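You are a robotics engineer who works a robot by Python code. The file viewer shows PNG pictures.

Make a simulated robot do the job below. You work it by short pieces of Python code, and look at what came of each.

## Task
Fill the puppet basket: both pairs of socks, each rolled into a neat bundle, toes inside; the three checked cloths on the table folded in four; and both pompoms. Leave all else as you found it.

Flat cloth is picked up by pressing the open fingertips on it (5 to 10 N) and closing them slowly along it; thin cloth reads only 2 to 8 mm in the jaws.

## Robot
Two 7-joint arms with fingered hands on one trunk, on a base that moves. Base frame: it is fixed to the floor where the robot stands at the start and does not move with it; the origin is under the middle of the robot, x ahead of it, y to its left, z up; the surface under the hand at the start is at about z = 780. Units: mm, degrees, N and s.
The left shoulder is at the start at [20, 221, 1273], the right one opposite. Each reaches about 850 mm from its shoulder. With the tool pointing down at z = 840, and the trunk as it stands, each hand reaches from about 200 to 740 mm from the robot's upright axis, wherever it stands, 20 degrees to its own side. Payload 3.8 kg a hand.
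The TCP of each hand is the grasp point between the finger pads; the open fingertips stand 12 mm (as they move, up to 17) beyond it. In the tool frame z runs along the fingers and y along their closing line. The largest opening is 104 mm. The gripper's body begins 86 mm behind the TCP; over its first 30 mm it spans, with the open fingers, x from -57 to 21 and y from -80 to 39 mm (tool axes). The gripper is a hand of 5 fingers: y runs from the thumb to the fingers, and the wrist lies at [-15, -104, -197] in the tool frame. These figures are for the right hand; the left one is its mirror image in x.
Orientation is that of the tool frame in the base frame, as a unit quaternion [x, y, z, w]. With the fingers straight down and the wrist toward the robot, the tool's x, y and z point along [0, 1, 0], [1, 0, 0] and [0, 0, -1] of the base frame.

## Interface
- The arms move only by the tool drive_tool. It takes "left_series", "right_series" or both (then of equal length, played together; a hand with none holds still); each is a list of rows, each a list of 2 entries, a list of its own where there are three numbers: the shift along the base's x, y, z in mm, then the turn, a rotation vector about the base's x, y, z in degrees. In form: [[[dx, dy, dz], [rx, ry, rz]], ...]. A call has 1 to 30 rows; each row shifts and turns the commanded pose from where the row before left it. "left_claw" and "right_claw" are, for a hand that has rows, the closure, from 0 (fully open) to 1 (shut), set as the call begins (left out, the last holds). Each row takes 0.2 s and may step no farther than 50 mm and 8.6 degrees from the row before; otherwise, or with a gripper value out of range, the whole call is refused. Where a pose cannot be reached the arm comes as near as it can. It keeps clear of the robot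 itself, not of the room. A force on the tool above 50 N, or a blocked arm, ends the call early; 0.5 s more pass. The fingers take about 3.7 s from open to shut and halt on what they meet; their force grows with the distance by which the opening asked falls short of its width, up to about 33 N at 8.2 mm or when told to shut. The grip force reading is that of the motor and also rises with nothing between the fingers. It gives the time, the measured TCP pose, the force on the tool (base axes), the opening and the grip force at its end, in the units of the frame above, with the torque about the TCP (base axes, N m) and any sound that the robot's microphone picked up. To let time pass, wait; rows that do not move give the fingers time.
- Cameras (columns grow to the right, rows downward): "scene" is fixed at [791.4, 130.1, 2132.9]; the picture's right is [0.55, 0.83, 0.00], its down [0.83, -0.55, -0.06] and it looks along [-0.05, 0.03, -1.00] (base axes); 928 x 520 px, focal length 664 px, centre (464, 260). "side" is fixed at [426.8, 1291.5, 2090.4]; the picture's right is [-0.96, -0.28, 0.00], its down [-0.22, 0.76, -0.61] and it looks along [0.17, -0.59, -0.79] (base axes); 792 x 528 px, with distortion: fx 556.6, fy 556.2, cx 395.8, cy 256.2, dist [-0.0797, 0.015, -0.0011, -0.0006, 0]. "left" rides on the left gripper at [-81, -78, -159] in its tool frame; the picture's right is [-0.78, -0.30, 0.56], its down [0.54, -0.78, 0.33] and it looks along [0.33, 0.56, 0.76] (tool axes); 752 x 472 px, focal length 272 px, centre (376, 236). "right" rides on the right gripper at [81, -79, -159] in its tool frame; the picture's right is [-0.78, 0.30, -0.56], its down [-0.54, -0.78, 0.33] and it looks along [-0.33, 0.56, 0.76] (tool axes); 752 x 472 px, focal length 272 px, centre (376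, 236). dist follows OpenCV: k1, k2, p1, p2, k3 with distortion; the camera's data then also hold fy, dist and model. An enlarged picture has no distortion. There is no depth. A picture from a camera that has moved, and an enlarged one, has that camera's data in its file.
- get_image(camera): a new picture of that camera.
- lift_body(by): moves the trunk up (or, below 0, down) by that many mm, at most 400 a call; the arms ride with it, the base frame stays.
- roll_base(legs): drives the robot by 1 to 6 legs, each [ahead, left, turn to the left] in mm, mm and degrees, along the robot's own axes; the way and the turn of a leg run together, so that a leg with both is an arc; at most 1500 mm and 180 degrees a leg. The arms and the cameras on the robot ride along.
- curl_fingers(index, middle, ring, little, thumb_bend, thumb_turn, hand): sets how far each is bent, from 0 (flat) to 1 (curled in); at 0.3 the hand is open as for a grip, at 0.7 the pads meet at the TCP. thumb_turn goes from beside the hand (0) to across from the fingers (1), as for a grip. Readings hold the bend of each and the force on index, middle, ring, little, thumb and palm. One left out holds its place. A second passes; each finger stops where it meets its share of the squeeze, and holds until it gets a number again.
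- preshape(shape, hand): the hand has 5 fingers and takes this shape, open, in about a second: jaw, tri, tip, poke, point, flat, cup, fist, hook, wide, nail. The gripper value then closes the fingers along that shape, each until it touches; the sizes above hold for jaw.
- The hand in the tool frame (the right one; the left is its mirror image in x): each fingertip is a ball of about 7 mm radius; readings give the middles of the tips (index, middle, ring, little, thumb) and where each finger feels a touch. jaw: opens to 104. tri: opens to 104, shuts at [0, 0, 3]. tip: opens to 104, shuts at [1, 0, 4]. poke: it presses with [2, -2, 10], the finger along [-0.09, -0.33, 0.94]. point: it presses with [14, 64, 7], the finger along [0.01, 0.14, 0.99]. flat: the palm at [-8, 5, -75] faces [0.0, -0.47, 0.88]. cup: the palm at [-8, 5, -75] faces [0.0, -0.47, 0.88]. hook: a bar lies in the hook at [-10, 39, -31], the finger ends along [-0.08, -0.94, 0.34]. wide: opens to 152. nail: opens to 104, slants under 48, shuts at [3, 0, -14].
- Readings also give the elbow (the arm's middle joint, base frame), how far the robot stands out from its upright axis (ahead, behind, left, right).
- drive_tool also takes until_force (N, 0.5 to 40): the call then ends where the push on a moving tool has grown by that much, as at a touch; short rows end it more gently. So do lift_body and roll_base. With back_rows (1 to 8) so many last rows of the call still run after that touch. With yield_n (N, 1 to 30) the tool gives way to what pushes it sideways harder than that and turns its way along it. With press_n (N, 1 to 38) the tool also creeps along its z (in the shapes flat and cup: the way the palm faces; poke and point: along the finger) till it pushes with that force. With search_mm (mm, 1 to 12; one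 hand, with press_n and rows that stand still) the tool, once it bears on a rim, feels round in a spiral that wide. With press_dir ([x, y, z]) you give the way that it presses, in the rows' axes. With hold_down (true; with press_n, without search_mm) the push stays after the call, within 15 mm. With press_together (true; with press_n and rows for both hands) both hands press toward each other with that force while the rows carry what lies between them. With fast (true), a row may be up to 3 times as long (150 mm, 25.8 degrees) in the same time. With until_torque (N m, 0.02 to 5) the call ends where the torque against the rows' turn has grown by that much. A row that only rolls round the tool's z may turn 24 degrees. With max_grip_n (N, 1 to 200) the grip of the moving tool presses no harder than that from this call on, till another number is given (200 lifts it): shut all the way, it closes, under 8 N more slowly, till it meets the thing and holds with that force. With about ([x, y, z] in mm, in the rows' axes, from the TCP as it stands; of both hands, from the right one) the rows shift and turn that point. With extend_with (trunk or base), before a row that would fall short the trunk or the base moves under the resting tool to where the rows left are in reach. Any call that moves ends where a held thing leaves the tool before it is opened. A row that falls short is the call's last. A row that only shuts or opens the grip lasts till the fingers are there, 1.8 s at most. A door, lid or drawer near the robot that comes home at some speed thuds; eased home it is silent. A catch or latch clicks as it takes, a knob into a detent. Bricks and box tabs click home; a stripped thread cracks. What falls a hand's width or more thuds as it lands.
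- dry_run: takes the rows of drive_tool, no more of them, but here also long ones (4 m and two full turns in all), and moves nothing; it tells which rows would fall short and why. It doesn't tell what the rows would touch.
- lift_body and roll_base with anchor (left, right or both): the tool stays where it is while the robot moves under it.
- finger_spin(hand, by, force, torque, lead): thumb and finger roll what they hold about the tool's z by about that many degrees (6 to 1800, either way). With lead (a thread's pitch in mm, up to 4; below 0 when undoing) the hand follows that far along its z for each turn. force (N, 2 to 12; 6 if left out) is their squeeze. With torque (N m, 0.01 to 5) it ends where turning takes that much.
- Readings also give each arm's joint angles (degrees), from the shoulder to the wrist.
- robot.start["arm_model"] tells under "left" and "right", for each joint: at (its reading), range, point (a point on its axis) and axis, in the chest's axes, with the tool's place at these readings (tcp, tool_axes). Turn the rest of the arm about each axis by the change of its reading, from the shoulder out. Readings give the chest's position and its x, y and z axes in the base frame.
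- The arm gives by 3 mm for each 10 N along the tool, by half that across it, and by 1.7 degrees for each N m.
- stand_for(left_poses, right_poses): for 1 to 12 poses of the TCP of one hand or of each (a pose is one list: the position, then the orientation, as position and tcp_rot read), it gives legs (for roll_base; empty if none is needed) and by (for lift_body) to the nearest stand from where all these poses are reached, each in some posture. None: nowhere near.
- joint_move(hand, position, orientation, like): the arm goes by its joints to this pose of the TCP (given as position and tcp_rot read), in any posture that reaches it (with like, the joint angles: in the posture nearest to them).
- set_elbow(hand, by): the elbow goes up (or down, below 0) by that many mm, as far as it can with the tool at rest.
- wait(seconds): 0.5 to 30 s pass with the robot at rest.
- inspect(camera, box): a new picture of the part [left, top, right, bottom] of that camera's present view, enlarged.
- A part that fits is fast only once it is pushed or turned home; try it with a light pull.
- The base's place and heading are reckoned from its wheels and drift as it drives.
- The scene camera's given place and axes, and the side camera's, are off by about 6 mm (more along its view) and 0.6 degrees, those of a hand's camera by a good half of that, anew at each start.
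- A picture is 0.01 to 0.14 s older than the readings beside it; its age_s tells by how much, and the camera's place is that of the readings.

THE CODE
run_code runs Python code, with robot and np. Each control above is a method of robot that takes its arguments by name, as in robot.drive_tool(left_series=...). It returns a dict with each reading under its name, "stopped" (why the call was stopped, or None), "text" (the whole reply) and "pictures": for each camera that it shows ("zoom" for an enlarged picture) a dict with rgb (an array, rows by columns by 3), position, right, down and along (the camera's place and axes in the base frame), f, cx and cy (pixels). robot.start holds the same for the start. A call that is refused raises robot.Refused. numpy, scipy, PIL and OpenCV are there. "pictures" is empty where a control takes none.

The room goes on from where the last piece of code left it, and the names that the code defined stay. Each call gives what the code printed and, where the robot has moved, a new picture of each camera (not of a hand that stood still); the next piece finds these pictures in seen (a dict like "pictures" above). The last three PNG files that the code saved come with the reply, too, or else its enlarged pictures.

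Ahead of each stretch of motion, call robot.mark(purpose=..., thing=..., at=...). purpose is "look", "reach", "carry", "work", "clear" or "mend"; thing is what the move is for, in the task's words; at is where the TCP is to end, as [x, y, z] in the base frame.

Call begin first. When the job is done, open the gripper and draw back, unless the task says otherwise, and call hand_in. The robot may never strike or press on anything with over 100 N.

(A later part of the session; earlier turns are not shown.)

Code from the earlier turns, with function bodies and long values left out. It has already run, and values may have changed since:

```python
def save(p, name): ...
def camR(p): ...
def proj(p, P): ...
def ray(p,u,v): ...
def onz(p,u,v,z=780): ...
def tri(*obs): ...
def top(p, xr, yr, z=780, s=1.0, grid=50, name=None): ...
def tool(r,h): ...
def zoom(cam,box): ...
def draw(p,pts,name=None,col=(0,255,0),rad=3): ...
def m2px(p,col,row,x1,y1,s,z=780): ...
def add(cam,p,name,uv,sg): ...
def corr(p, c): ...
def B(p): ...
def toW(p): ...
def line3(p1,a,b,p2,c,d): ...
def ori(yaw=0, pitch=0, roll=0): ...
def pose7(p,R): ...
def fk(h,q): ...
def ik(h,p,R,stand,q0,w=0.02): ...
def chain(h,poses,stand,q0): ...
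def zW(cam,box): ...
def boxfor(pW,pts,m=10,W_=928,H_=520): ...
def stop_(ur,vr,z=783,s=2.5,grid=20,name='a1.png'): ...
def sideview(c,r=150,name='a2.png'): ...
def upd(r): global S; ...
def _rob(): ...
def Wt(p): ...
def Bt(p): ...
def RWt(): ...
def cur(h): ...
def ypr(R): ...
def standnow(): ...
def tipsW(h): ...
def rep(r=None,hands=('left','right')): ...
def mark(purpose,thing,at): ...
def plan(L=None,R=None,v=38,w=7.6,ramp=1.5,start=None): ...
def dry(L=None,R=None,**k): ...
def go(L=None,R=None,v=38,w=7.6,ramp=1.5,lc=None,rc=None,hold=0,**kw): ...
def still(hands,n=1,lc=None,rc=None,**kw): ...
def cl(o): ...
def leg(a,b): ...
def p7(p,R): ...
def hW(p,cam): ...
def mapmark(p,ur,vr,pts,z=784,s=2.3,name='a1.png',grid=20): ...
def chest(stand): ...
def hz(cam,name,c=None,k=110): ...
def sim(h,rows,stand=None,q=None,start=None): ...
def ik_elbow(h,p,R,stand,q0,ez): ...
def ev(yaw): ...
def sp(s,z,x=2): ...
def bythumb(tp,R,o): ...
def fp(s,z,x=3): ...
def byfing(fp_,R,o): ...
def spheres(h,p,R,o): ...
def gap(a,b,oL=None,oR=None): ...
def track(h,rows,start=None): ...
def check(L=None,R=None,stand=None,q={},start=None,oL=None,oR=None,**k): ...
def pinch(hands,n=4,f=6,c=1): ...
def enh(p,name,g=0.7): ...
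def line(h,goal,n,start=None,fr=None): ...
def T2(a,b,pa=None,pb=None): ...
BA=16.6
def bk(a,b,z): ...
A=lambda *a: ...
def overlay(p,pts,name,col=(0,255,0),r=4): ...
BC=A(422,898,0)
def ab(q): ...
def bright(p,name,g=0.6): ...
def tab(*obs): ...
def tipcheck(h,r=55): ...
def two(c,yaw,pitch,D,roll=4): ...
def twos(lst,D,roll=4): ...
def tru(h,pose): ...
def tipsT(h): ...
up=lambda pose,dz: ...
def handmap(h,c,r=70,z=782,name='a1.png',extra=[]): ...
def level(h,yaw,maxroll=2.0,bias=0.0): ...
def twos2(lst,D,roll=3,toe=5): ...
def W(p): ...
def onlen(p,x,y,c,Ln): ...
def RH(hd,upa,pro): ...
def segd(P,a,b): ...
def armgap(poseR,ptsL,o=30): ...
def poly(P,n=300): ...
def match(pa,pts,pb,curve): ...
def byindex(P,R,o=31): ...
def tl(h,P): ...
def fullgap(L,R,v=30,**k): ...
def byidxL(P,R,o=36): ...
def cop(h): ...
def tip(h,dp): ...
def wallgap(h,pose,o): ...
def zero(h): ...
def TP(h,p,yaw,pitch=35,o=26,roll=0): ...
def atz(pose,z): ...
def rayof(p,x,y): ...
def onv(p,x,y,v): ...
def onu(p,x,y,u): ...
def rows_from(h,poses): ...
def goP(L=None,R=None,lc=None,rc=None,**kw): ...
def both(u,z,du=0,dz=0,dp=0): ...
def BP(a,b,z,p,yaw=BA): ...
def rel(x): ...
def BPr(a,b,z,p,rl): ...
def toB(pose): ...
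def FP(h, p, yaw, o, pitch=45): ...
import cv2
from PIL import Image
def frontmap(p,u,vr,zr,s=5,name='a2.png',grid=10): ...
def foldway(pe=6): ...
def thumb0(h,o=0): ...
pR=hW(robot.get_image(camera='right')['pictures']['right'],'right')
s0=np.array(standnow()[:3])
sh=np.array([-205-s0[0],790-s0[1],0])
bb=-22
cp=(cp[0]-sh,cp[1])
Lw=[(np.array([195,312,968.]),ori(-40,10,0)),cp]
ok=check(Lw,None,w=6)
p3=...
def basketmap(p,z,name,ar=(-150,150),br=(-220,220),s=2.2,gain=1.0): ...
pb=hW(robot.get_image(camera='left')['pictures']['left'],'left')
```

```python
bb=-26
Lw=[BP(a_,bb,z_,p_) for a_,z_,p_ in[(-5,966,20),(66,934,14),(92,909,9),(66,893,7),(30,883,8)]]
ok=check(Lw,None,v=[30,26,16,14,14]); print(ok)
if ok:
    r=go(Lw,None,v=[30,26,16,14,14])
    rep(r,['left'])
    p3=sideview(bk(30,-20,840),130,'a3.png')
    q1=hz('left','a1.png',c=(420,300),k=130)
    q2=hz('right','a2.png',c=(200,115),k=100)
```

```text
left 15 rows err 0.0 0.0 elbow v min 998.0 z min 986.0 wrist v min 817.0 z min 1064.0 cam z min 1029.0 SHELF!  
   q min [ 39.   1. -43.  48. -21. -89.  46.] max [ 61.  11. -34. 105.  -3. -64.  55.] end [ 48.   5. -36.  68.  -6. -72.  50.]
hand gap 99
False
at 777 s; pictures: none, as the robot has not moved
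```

```python
Lw=[BP(a_,bb,z_,p_) for a_,z_,p_ in[(-8,958,22),(62,928,15),(92,909,9),(66,893,7),(30,883,8)]]
ok=check(Lw,None,v=[30,26,16,14,14]); print(ok)
if ok:
    r=go(Lw,None,v=[30,26,16,14,14])
    rep(r,['left'])
    p3=sideview(bk(30,-20,840),130,'a3.png')
    q1=hz('left','a1.png',c=(420,300),k=130)
    q2=hz('right','a2.png',c=(200,115),k=100)
```

```text
left 14 rows err 0.0 0.0 elbow v min 998.0 z min 986.0 wrist v min 817.0 z min 1064.0 cam z min 1029.0   
   q min [ 39.   1. -44.  49. -21. -89.  47.] max [ 60.  11. -35. 105.  -3. -64.  55.] end [ 49.   5. -36.  68.  -5. -72.  50.]
hand gap 98
True
  > left joints allow a turn about the tool's z of: [90.0, -50.0]
  > stops so far: 1
left [457.5 882.2 882.8] ypr [16.3  8.3  0.1] open 0.0 grip 33.1 F [-0.2 -0.1 -0.5] ff [0.0, 0.0, 0.0, 0.0, 0.2, 0.0] elbow [  46. 1026. 1023.] q [ 49.   8. -40.  69.  -2. -72.  52.]
t 780.3 stand [-2.1090e+02  7.8740e+02  1.0000e-01  1.2161e+03]
at 780 s; pictures: scene, left, side, a3.png, a1.png, a2.png
```

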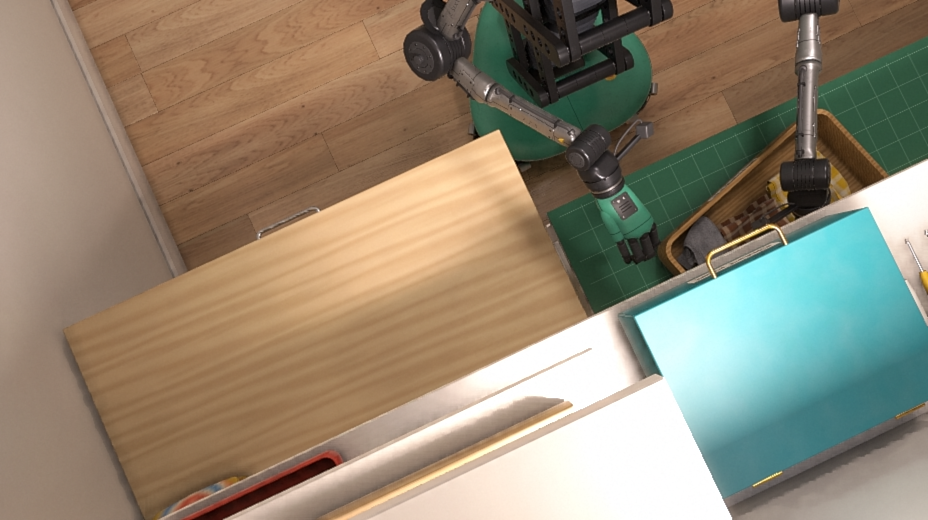

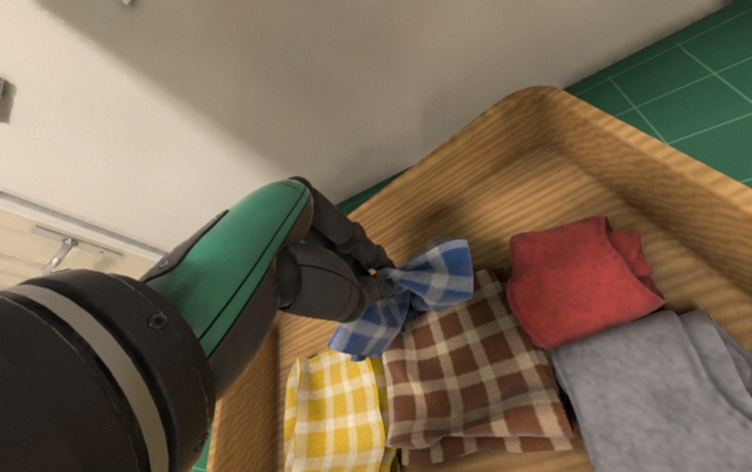

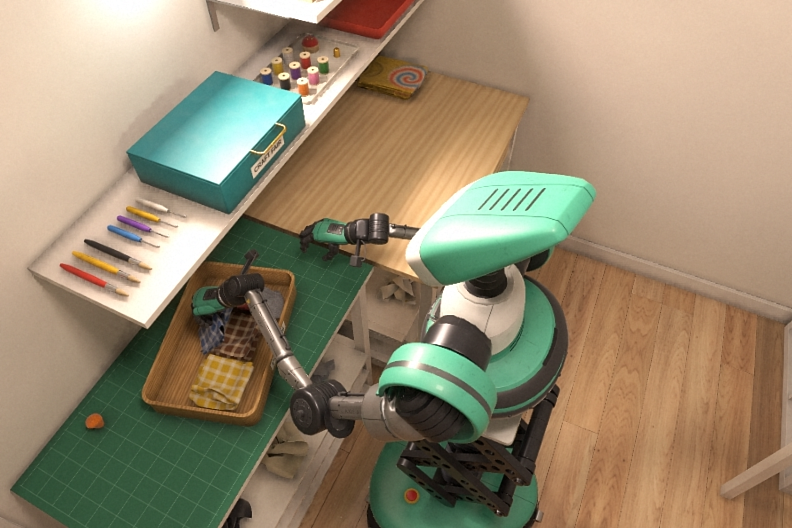

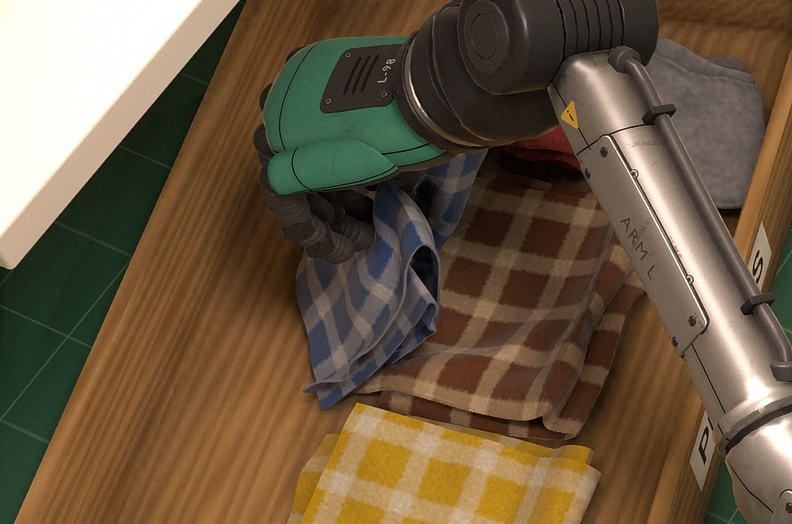

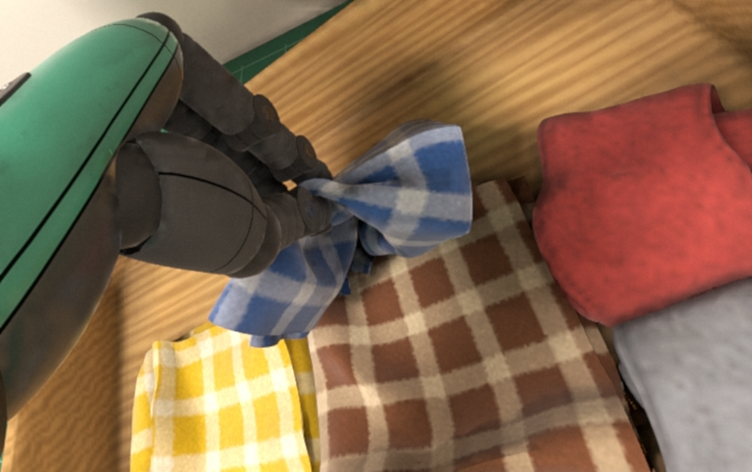

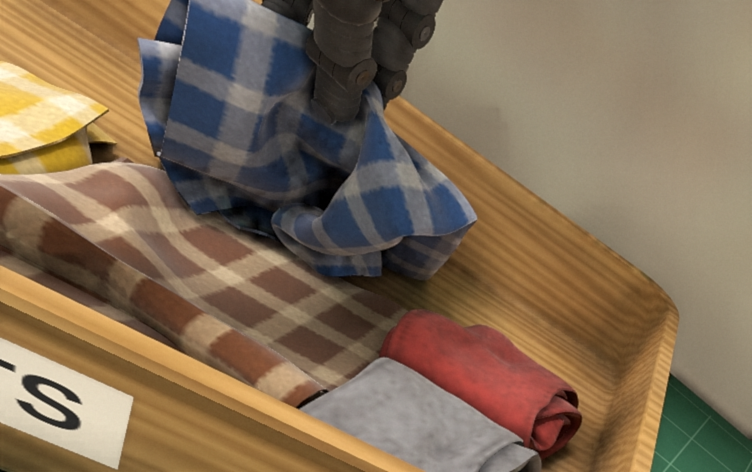

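```python
def T(*a):
    p,e=tri(*a); return ab(p),np.round(e,1)
print('spine right',T((q1,465,127),(q2,477,220)))
print('thumb fold corner',T((q1,362,240),(q2,277,215)))
print('left corner',T((q1,210,318),(p3,437,335)), T((q1,210,318),(q2,187,0)),T((q1,303,336),(q2,160,155)))
print('far left',T((p3,305,392),(q2,140,42)))
q1b=hz('left','a1.png',c=(420,300),k=62)
q2b=hz('right','a2.png',c=(180,95),k=62)
p3b=sideview(bk(45,-15,830),70,'a3.png')
```

```text
spine right (array([ 31., -93., 866.]), array([1., 1.]))
thumb fold corner (array([ 44., -13., 802.]), array([2., 2.]))
left corner (array([ -4.,  32., 876.]), array([9.3, 9.3])) (array([ -2.,  15., 890.]), array([5.3, 5.3])) (array([  2.,  18., 824.]), array([6.1, 6.1]))
far left (array([ 54.,  52., 835.]), array([0.5, 0.5]))
at 780 s; pictures: a1.png, a2.png, a3.png
```

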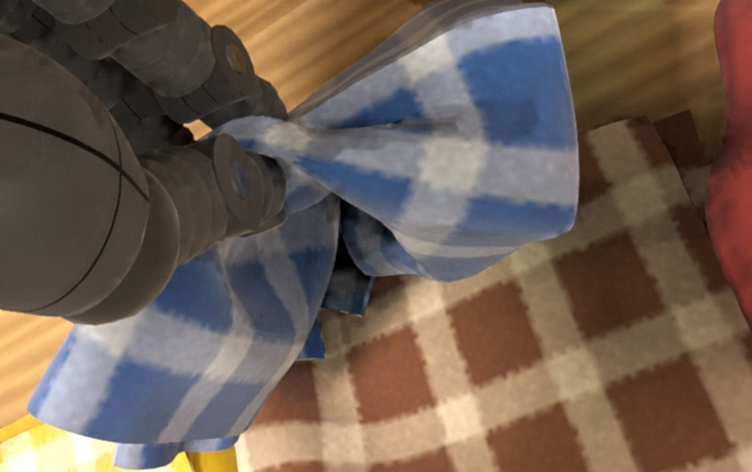

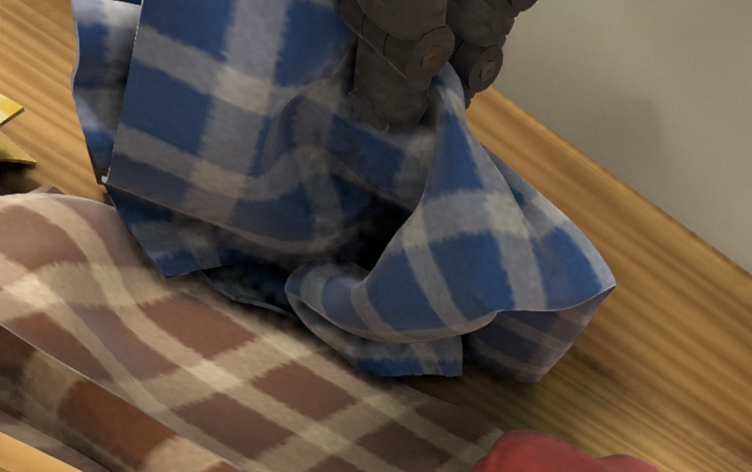

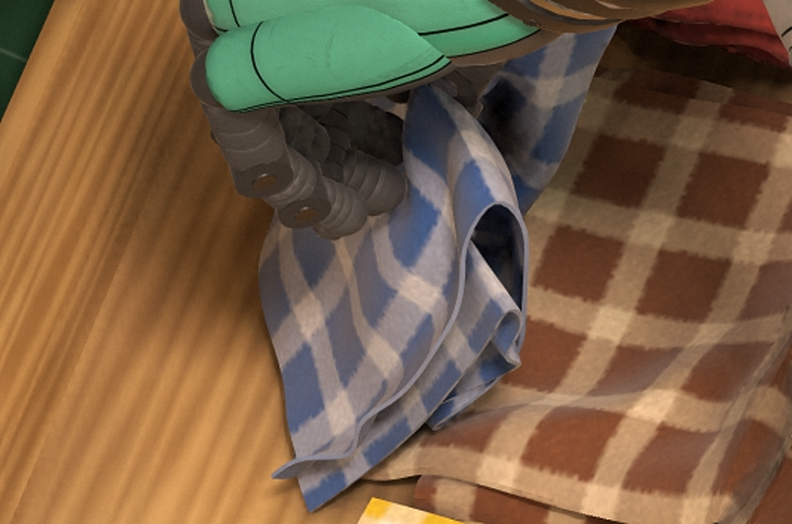

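```python
bb=-17
Lw=[BP(34,-25,922,14),BP(-20,-22,957,14),BP(-92,bb,962,0)]
ok=check(Lw,None,v=[16,24,24]); print(ok)
if ok:
    mark('mend','blue checked cloth',bk(27,bb,826))
    r=go(Lw,None,v=[16,24,24])
    rep(r,['left'])
    p3=sideview(bk(-60,-20,860),130,'a3.png')
    q1=hz('left','a1.png',c=(420,310),k=130)
    q2=hz('right','a2.png',c=(160,100),k=100)
```

```text
left 10 rows err 0.0 0.0 elbow v min 1029.0 z min 1002.0 wrist v min 840.0 z min 1067.0 cam z min 1033.0   
   q min [  44.    8.  -41.   69.   -6. -102.   51.] max [ 50.  12. -37.  99.   2. -72.  54.] end [  44.   10.  -37.   99.    2. -102.   51.]
hand gap 134
True
  > left joints allow a turn about the tool's z of: [160.0, -40.0]
  > stops so far: 1
left [339.4 855.4 961.9] ypr [16.6 -0.2 -0.1] open 0.0 grip 33.1 F [ 0.4  0.6 -0.8] ff [0.0, 0.1, 0.0, 0.0, 0.0, 0.0] elbow [  30. 1049. 1009.] q [  45.   12.  -40.  100.    5. -102.   53.]
t 782.7 stand [-2.1100e+02  7.8740e+02  1.0000e-01  1.2161e+03]
at 783 s; pictures: scene, left, side, a3.png, a1.png, a2.png
```

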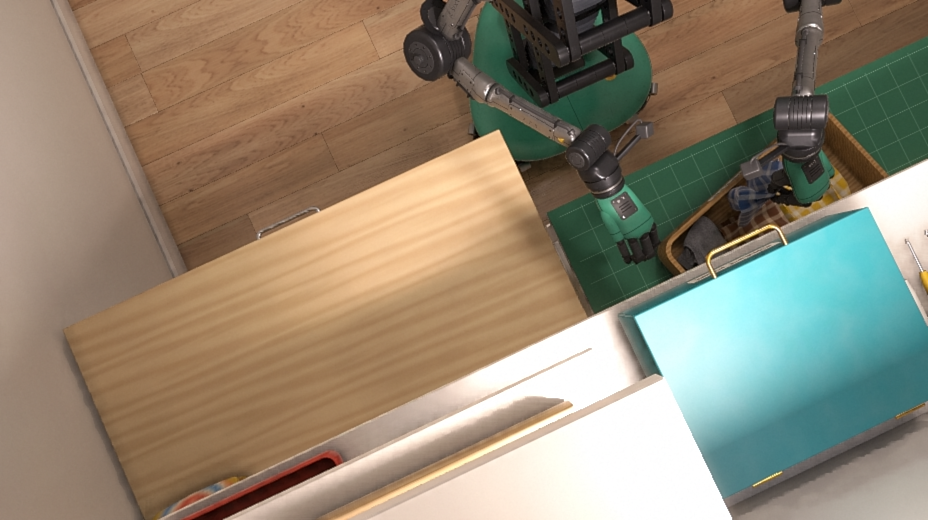

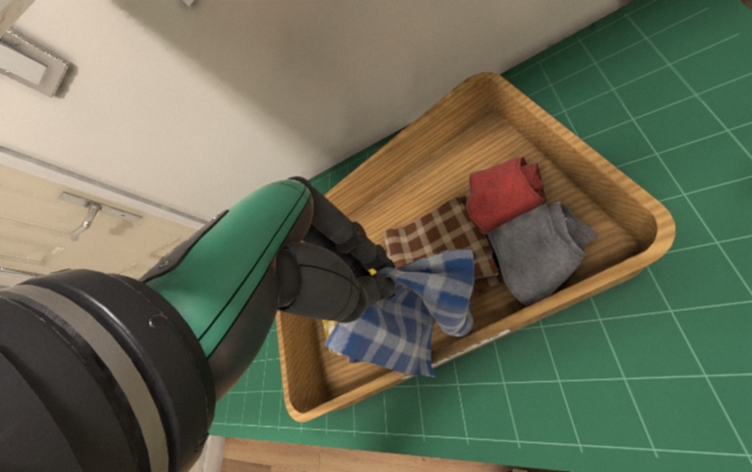

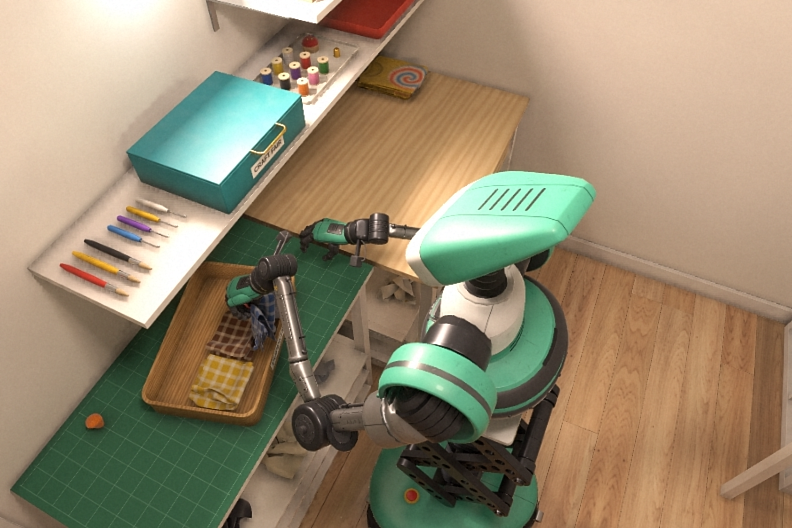

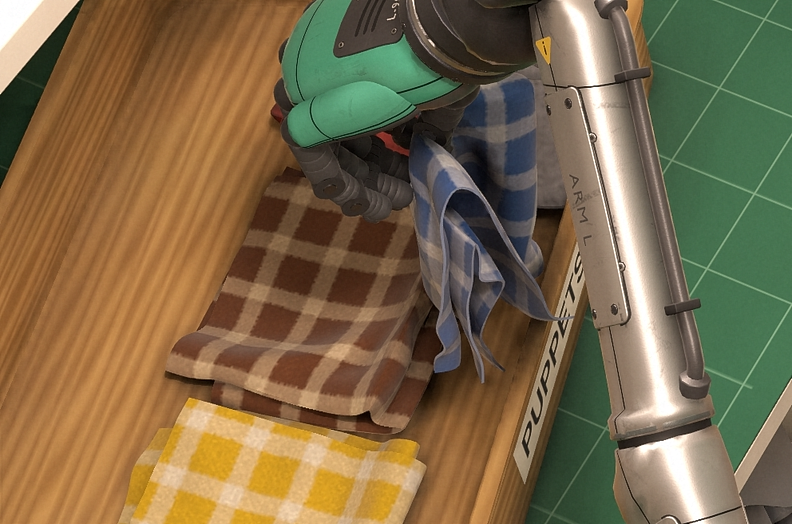

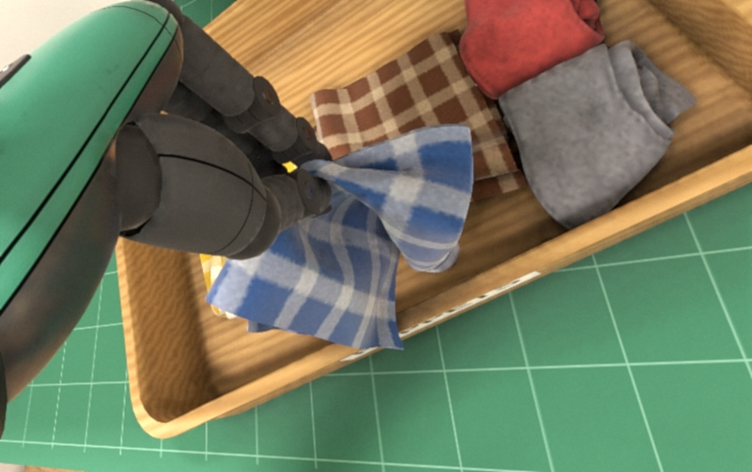

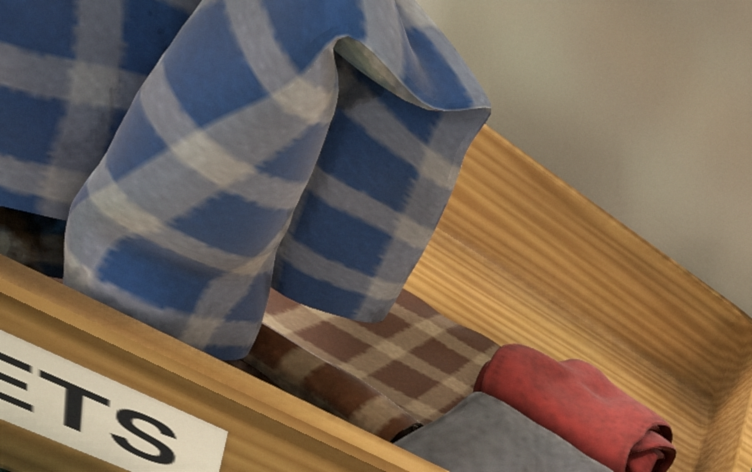

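```python
Lw=[BP(a_,bb,z_,p_) for a_,z_,p_ in[(-103,938,-3),(-98,917,-5),(-72,903,-7),(-38,888,-8)]]
ok=check(Lw,None,v=12); print(ok)
if ok:
    mark('carry','blue checked cloth',bk(27,bb,826))
    r=go(Lw,None,v=12)
    rep(r,['left'])
    p3=sideview(bk(-50,-20,840),110,'a3.png')
    q1=hz('left','a1.png',c=(430,330),k=130)
    q2=hz('right','a2.png',c=(160,110),k=100)
```

```text
left 12 rows err 0.0 0.0 elbow v min 1035.0 z min 999.0 wrist v min 839.0 z min 1098.0 cam z min 1056.0   
   q min [  43.    9.  -40.   77.    5. -102.   48.] max [ 49.  12. -38.  99.  10. -89.  54.] end [ 49.   9. -38.  77.  10. -89.  48.]
hand gap 121
True
  > left joints allow a turn about the tool's z of: [100.0, -60.0]
  > stops so far: 1
left [389.9 870.9 887.6] ypr [16.8 -8.2  0.2] open 0.0 grip 33.2 F [ 0.3  0.7 -0.2] ff [0.1, 0.0, 0.0, 0.0, 0.0, 0.0] elbow [  47. 1044. 1028.] q [ 50.  11. -41.  77.  14. -89.  51.]
t 785.9 stand [-2.1090e+02  7.8740e+02  1.0000e-01  1.2164e+03]
at 786 s; pictures: scene, left, side, a3.png, a1.png, a2.png
```

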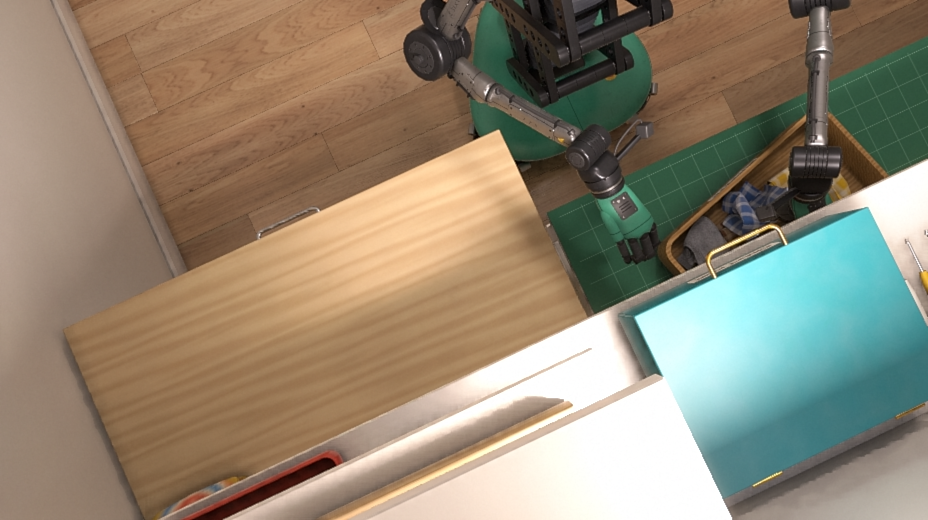

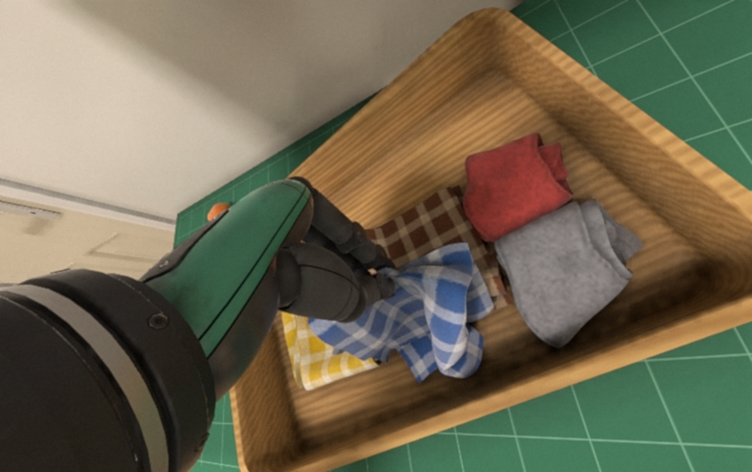

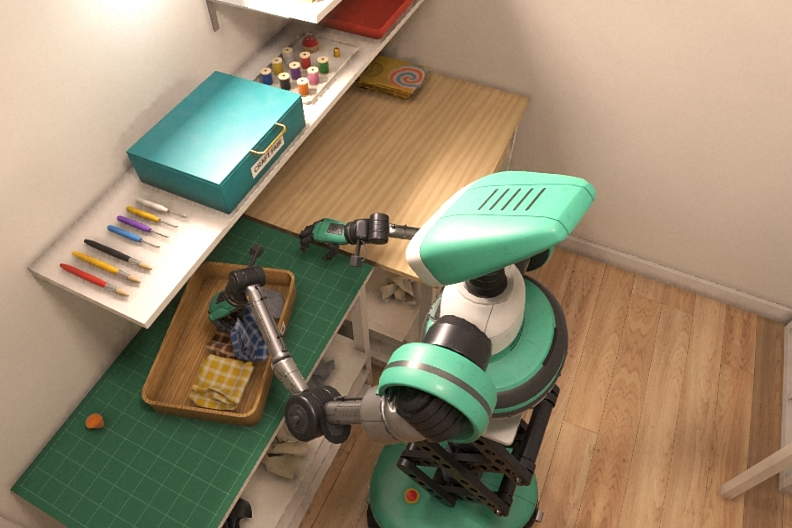

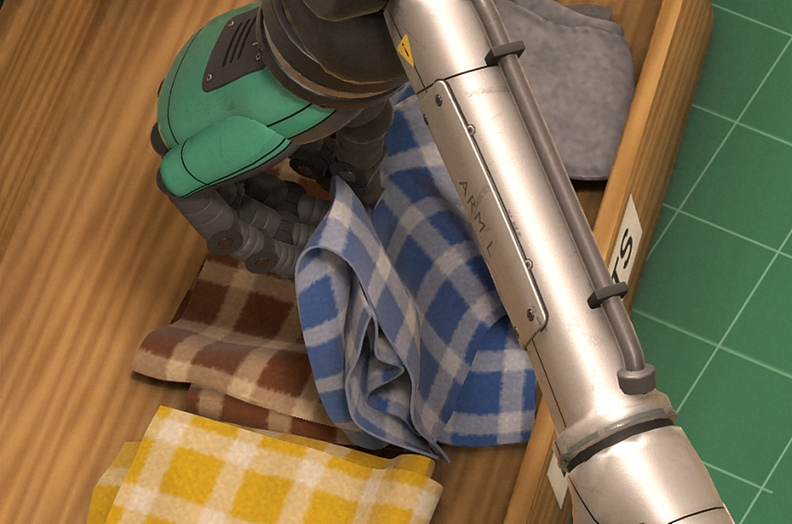

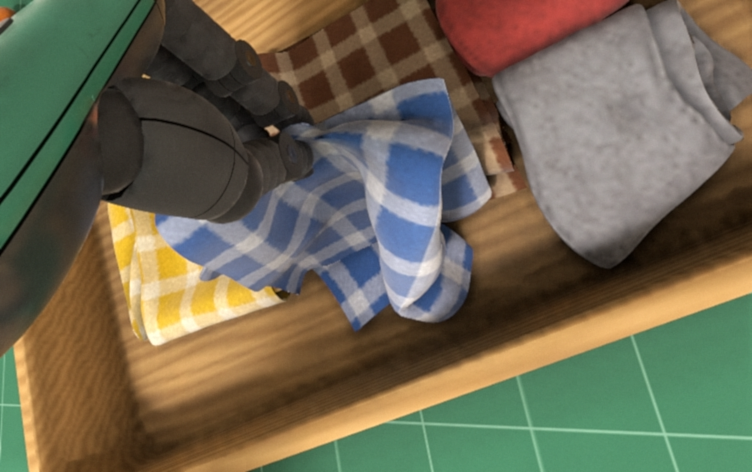

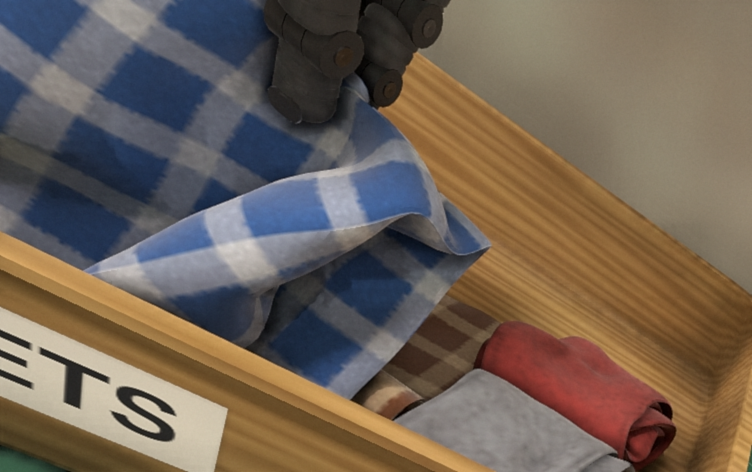

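```python
Lw=[BP(a_,bb,z_,p_) for a_,z_,p_ in[(-6,870,-9),(20,849,-10),(36,830,-10)]]
ok=check(Lw,None,v=11); print(ok)
if ok:
    r=go(Lw,None,v=11)
    rep(r,['left'])
    p3=sideview(bk(0,-20,820),110,'a3.png')
    q1=hz('left','a1.png',c=(470,330),k=140)
    pb=hW(robot.get_image(camera='left')['pictures']['left'],'left'); basketmap(pb,815,'a2.png',(-130,130),(-150,130),3.2)
```

```text
left 11 rows err 0.0 0.0 elbow v min 996.0 z min 1029.0 wrist v min 864.0 z min 1042.0 cam z min 1000.0   
   q min [ 51.   1. -41.  38.  14. -88.  43.] max [ 62.  11. -40.  75.  16. -68.  51.] end [ 62.   1. -40.  38.  16. -68.  43.]
hand gap 141
True
  > left joints allow a turn about the tool's z of: [50.0, -20.0]
  > stops so far: 1
left [462.  892.6 830.4] ypr [16.6 -9.7 -0. ] open 0.0 grip 33.0 F [ 0.5  0.9 -0.4] ff [0.1, 0.0, 0.1, 0.0, 0.0, 0.0] elbow [  81.  996. 1074.] q [ 61.   2. -40.  39.  15. -68.  43.]
t 788.6 stand [-2.1100e+02  7.8740e+02  1.0000e-01  1.2164e+03]
at 789 s; pictures: scene, left, side, a3.png, a1.png, a2.png
```

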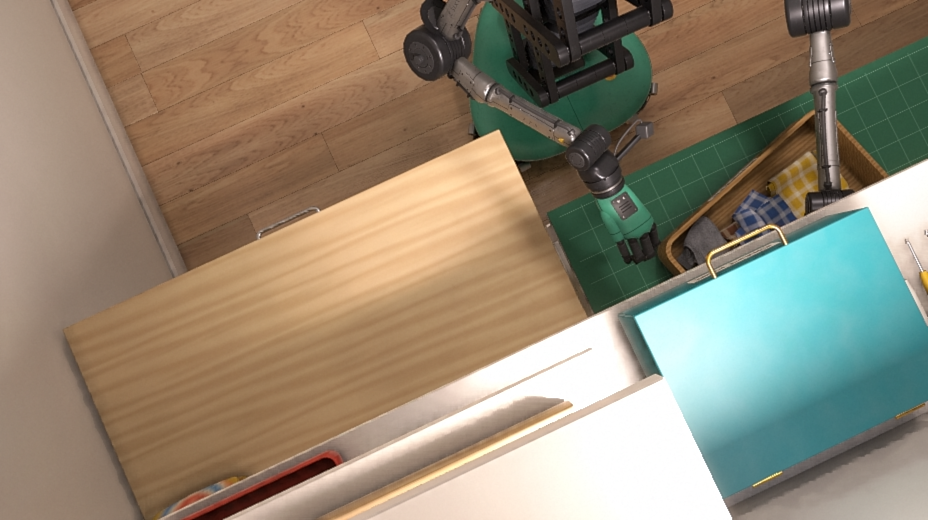

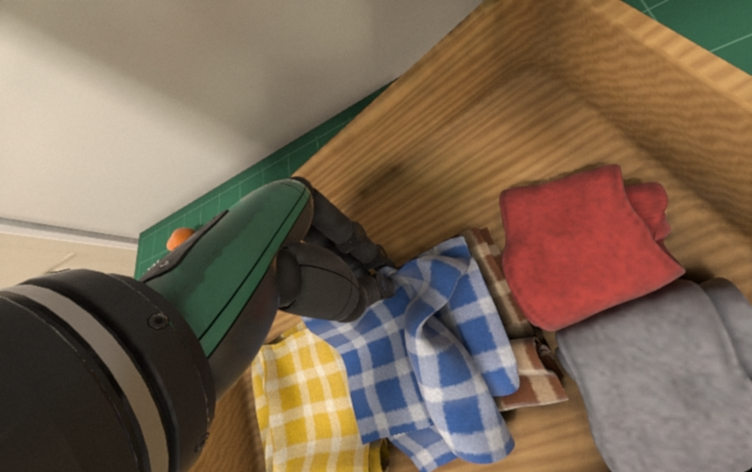

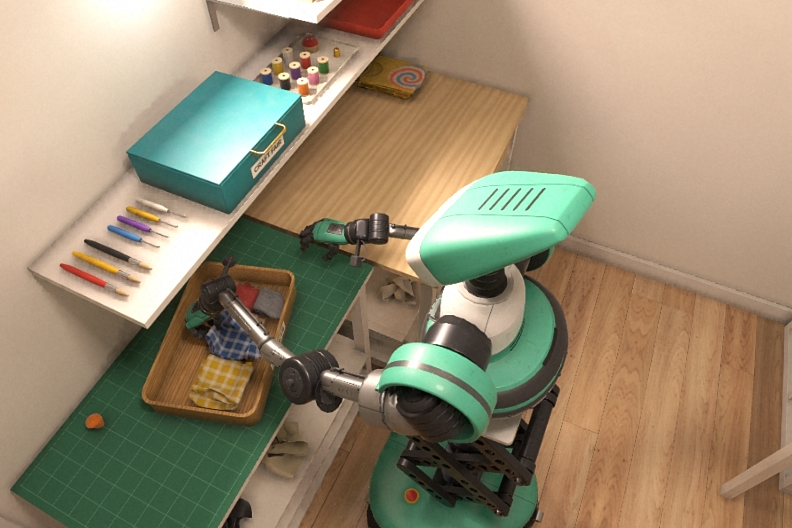

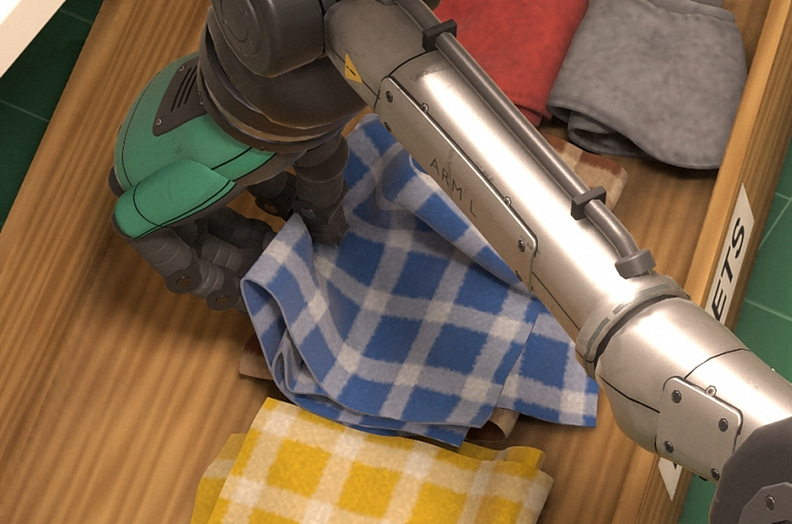

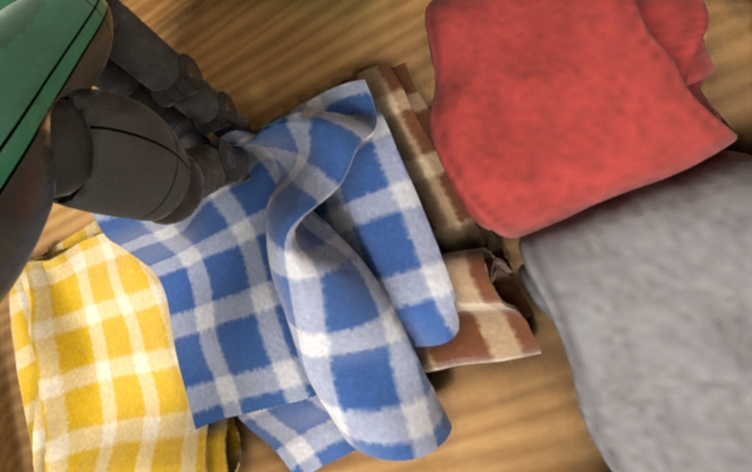

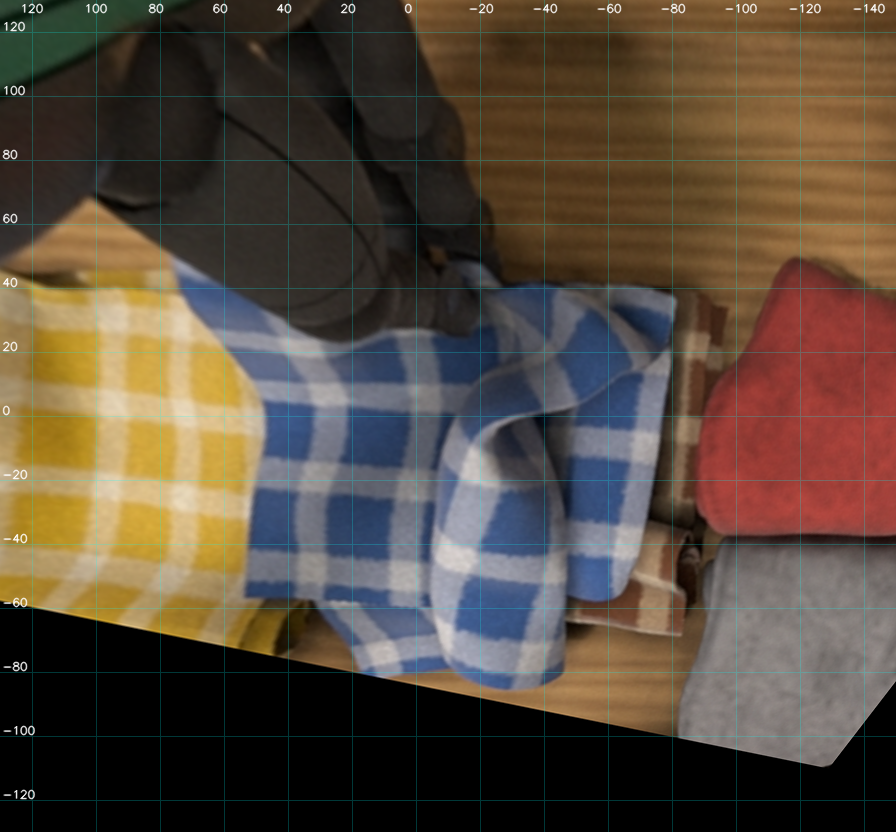

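```python
th=thumb0('left'); print(ab(th))
t0=ab(th)
def TB(a_,b_,z_,p_,o_,h='left',yaw=BA,roll=0): return TP(h,bk(a_,b_,z_),yaw,p_,o=o_,roll=roll)
Lw=[TB(t0[0]+da,t0[1],t0[2]+dz,p_,o_) for da,dz,p_,o_ in[(1,-3,-9,0),(2,-5,-8,3),(3,-6,-6,8),(3,-6,-4,13),(4,-6,-2,19),(5,-6,0,24),(6,-6,2,28),(7,-6,3,28)]]
mark('clear','blue checked cloth',bk(60,bb,880))
r=goP(Lw,None,lc=cl(28))
rep(r,['left']); print([ab(t) for t in tipsT('left')])
p3=sideview(bk(10,-20,820),100,'a3.png')
q1=hz('left','a1.png',c=(470,330),k=140)
pb=hW(robot.get_image(camera='left')['pictures']['left'],'left'); basketmap(pb,815,'a2.png',(-130,130),(-150,130),3.2)
```

```text
[ 29. -17. 829.]
  > left joints allow a turn about the tool's z of: [60.0, -30.0]
  > stops so far: 1
left [481.2 897.1 827.3] ypr [16.5  2.7 -0.2] open 30.4 grip 0.0 F [ 0.1  0.2 -0.5] ff [0.0, 0.0, 0.0, 0.1, 0.0, 0.0] elbow [  67. 1010. 1050.] q [ 56.   5. -44.  48.   6. -61.  51.]
t 790.6 stand [-2.1100e+02  7.8740e+02  1.0000e-01  1.2164e+03]
[array([ 78., -23., 824.]), array([ 77.,  -6., 824.]), array([ 78.,  10., 829.]), array([ 79.,  25., 842.]), array([ 34., -18., 824.])]
at 791 s; pictures: scene, left, side, a3.png, a1.png, a2.png
```

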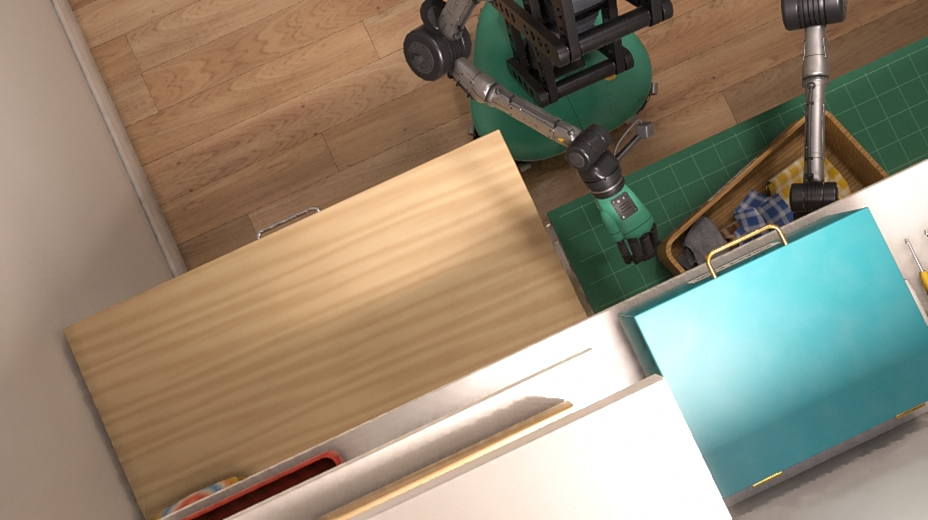

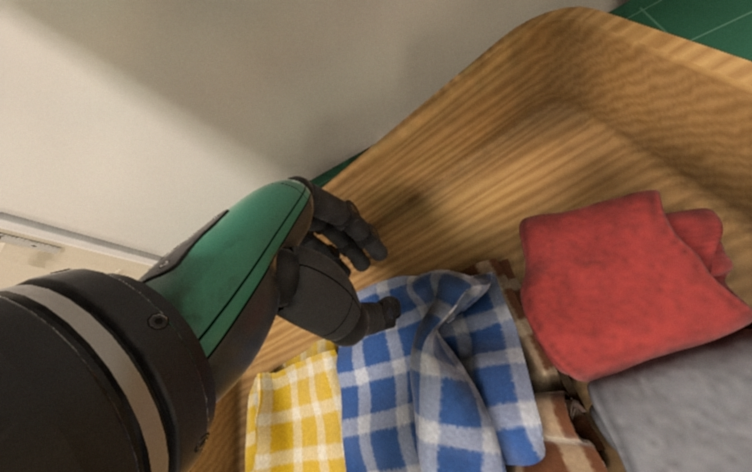

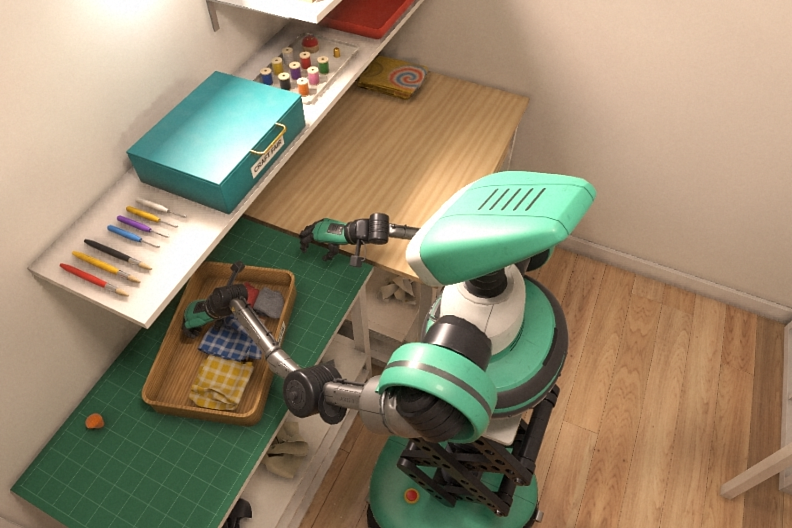

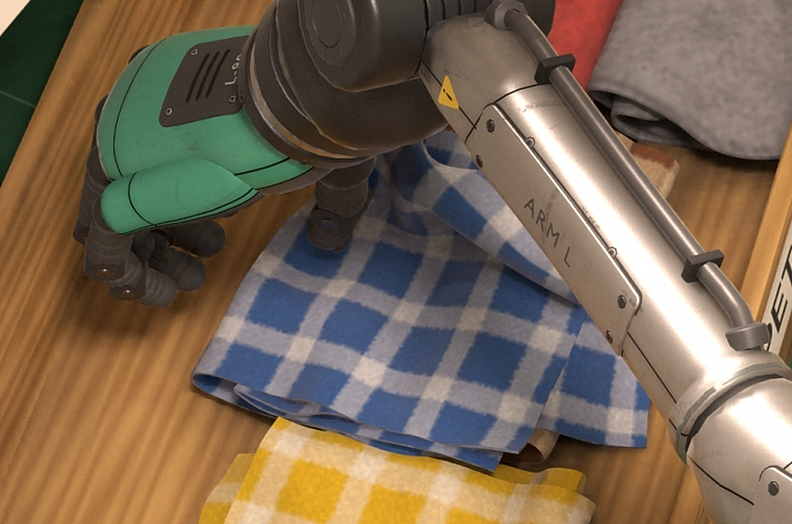

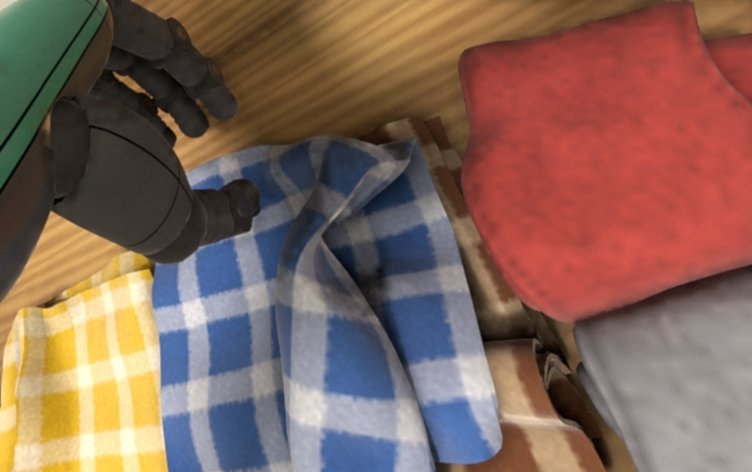

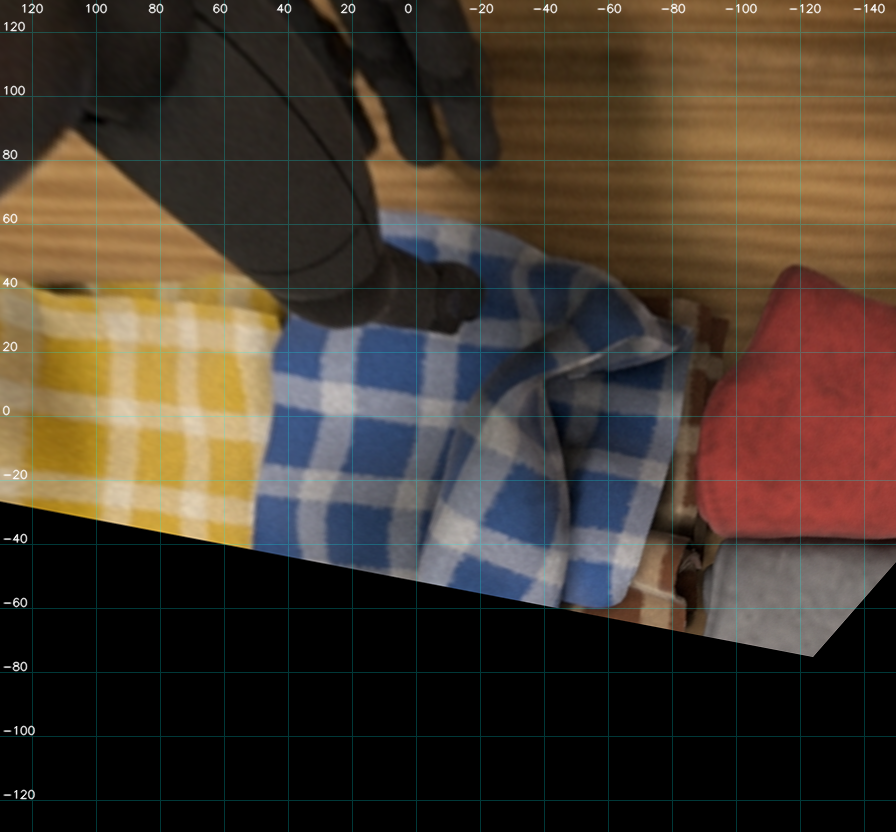

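```python
Lw=[BP(54,-15,862,5),BP(-10,10,905,6),BP(-62,32,915,6)]
ok=check(Lw,None,v=24); print(ok)
if ok:
    r=go(Lw,None,v=24)
    rep(r,['left'])
    p3=sideview(bk(-10,-20,820),100,'a3.png')
    q1=hz('left','a1.png',c=(470,260),k=105)
    basketmap(q1,815,'a2.png',(-130,100),(-130,100),4)
```

```text
left 9 rows err 0.0 0.0 elbow v min 1015.0 z min 1000.0 wrist v min 879.0 z min 1027.0 cam z min 990.0   
   q min [ 40.   5. -43.  50.   4. -89.  52.] max [ 56.  23. -42. 102.   5. -62.  56.] end [ 40.  23. -42. 102.   4. -89.  56.]
hand gap 142
True
  > left joints allow a turn about the tool's z of: [170.0, -80.0]
  > stops so far: 1
left [353.6 911.7 915.2] ypr [16.7  5.8 -0.1] open 30.4 grip 0.1 F [ 0.1  0.2 -0.3] ff [0.1, 0.0, 0.0, 0.0, 0.0, 0.0] elbow [1.000e+00 1.105e+03 1.001e+03] q [ 40.  24. -42. 102.   5. -89.  56.]
t 792.9 stand [-2.1090e+02  7.8740e+02  1.0000e-01  1.2158e+03]
at 793 s; pictures: scene, left, side, a3.png, a1.png, a2.png
```

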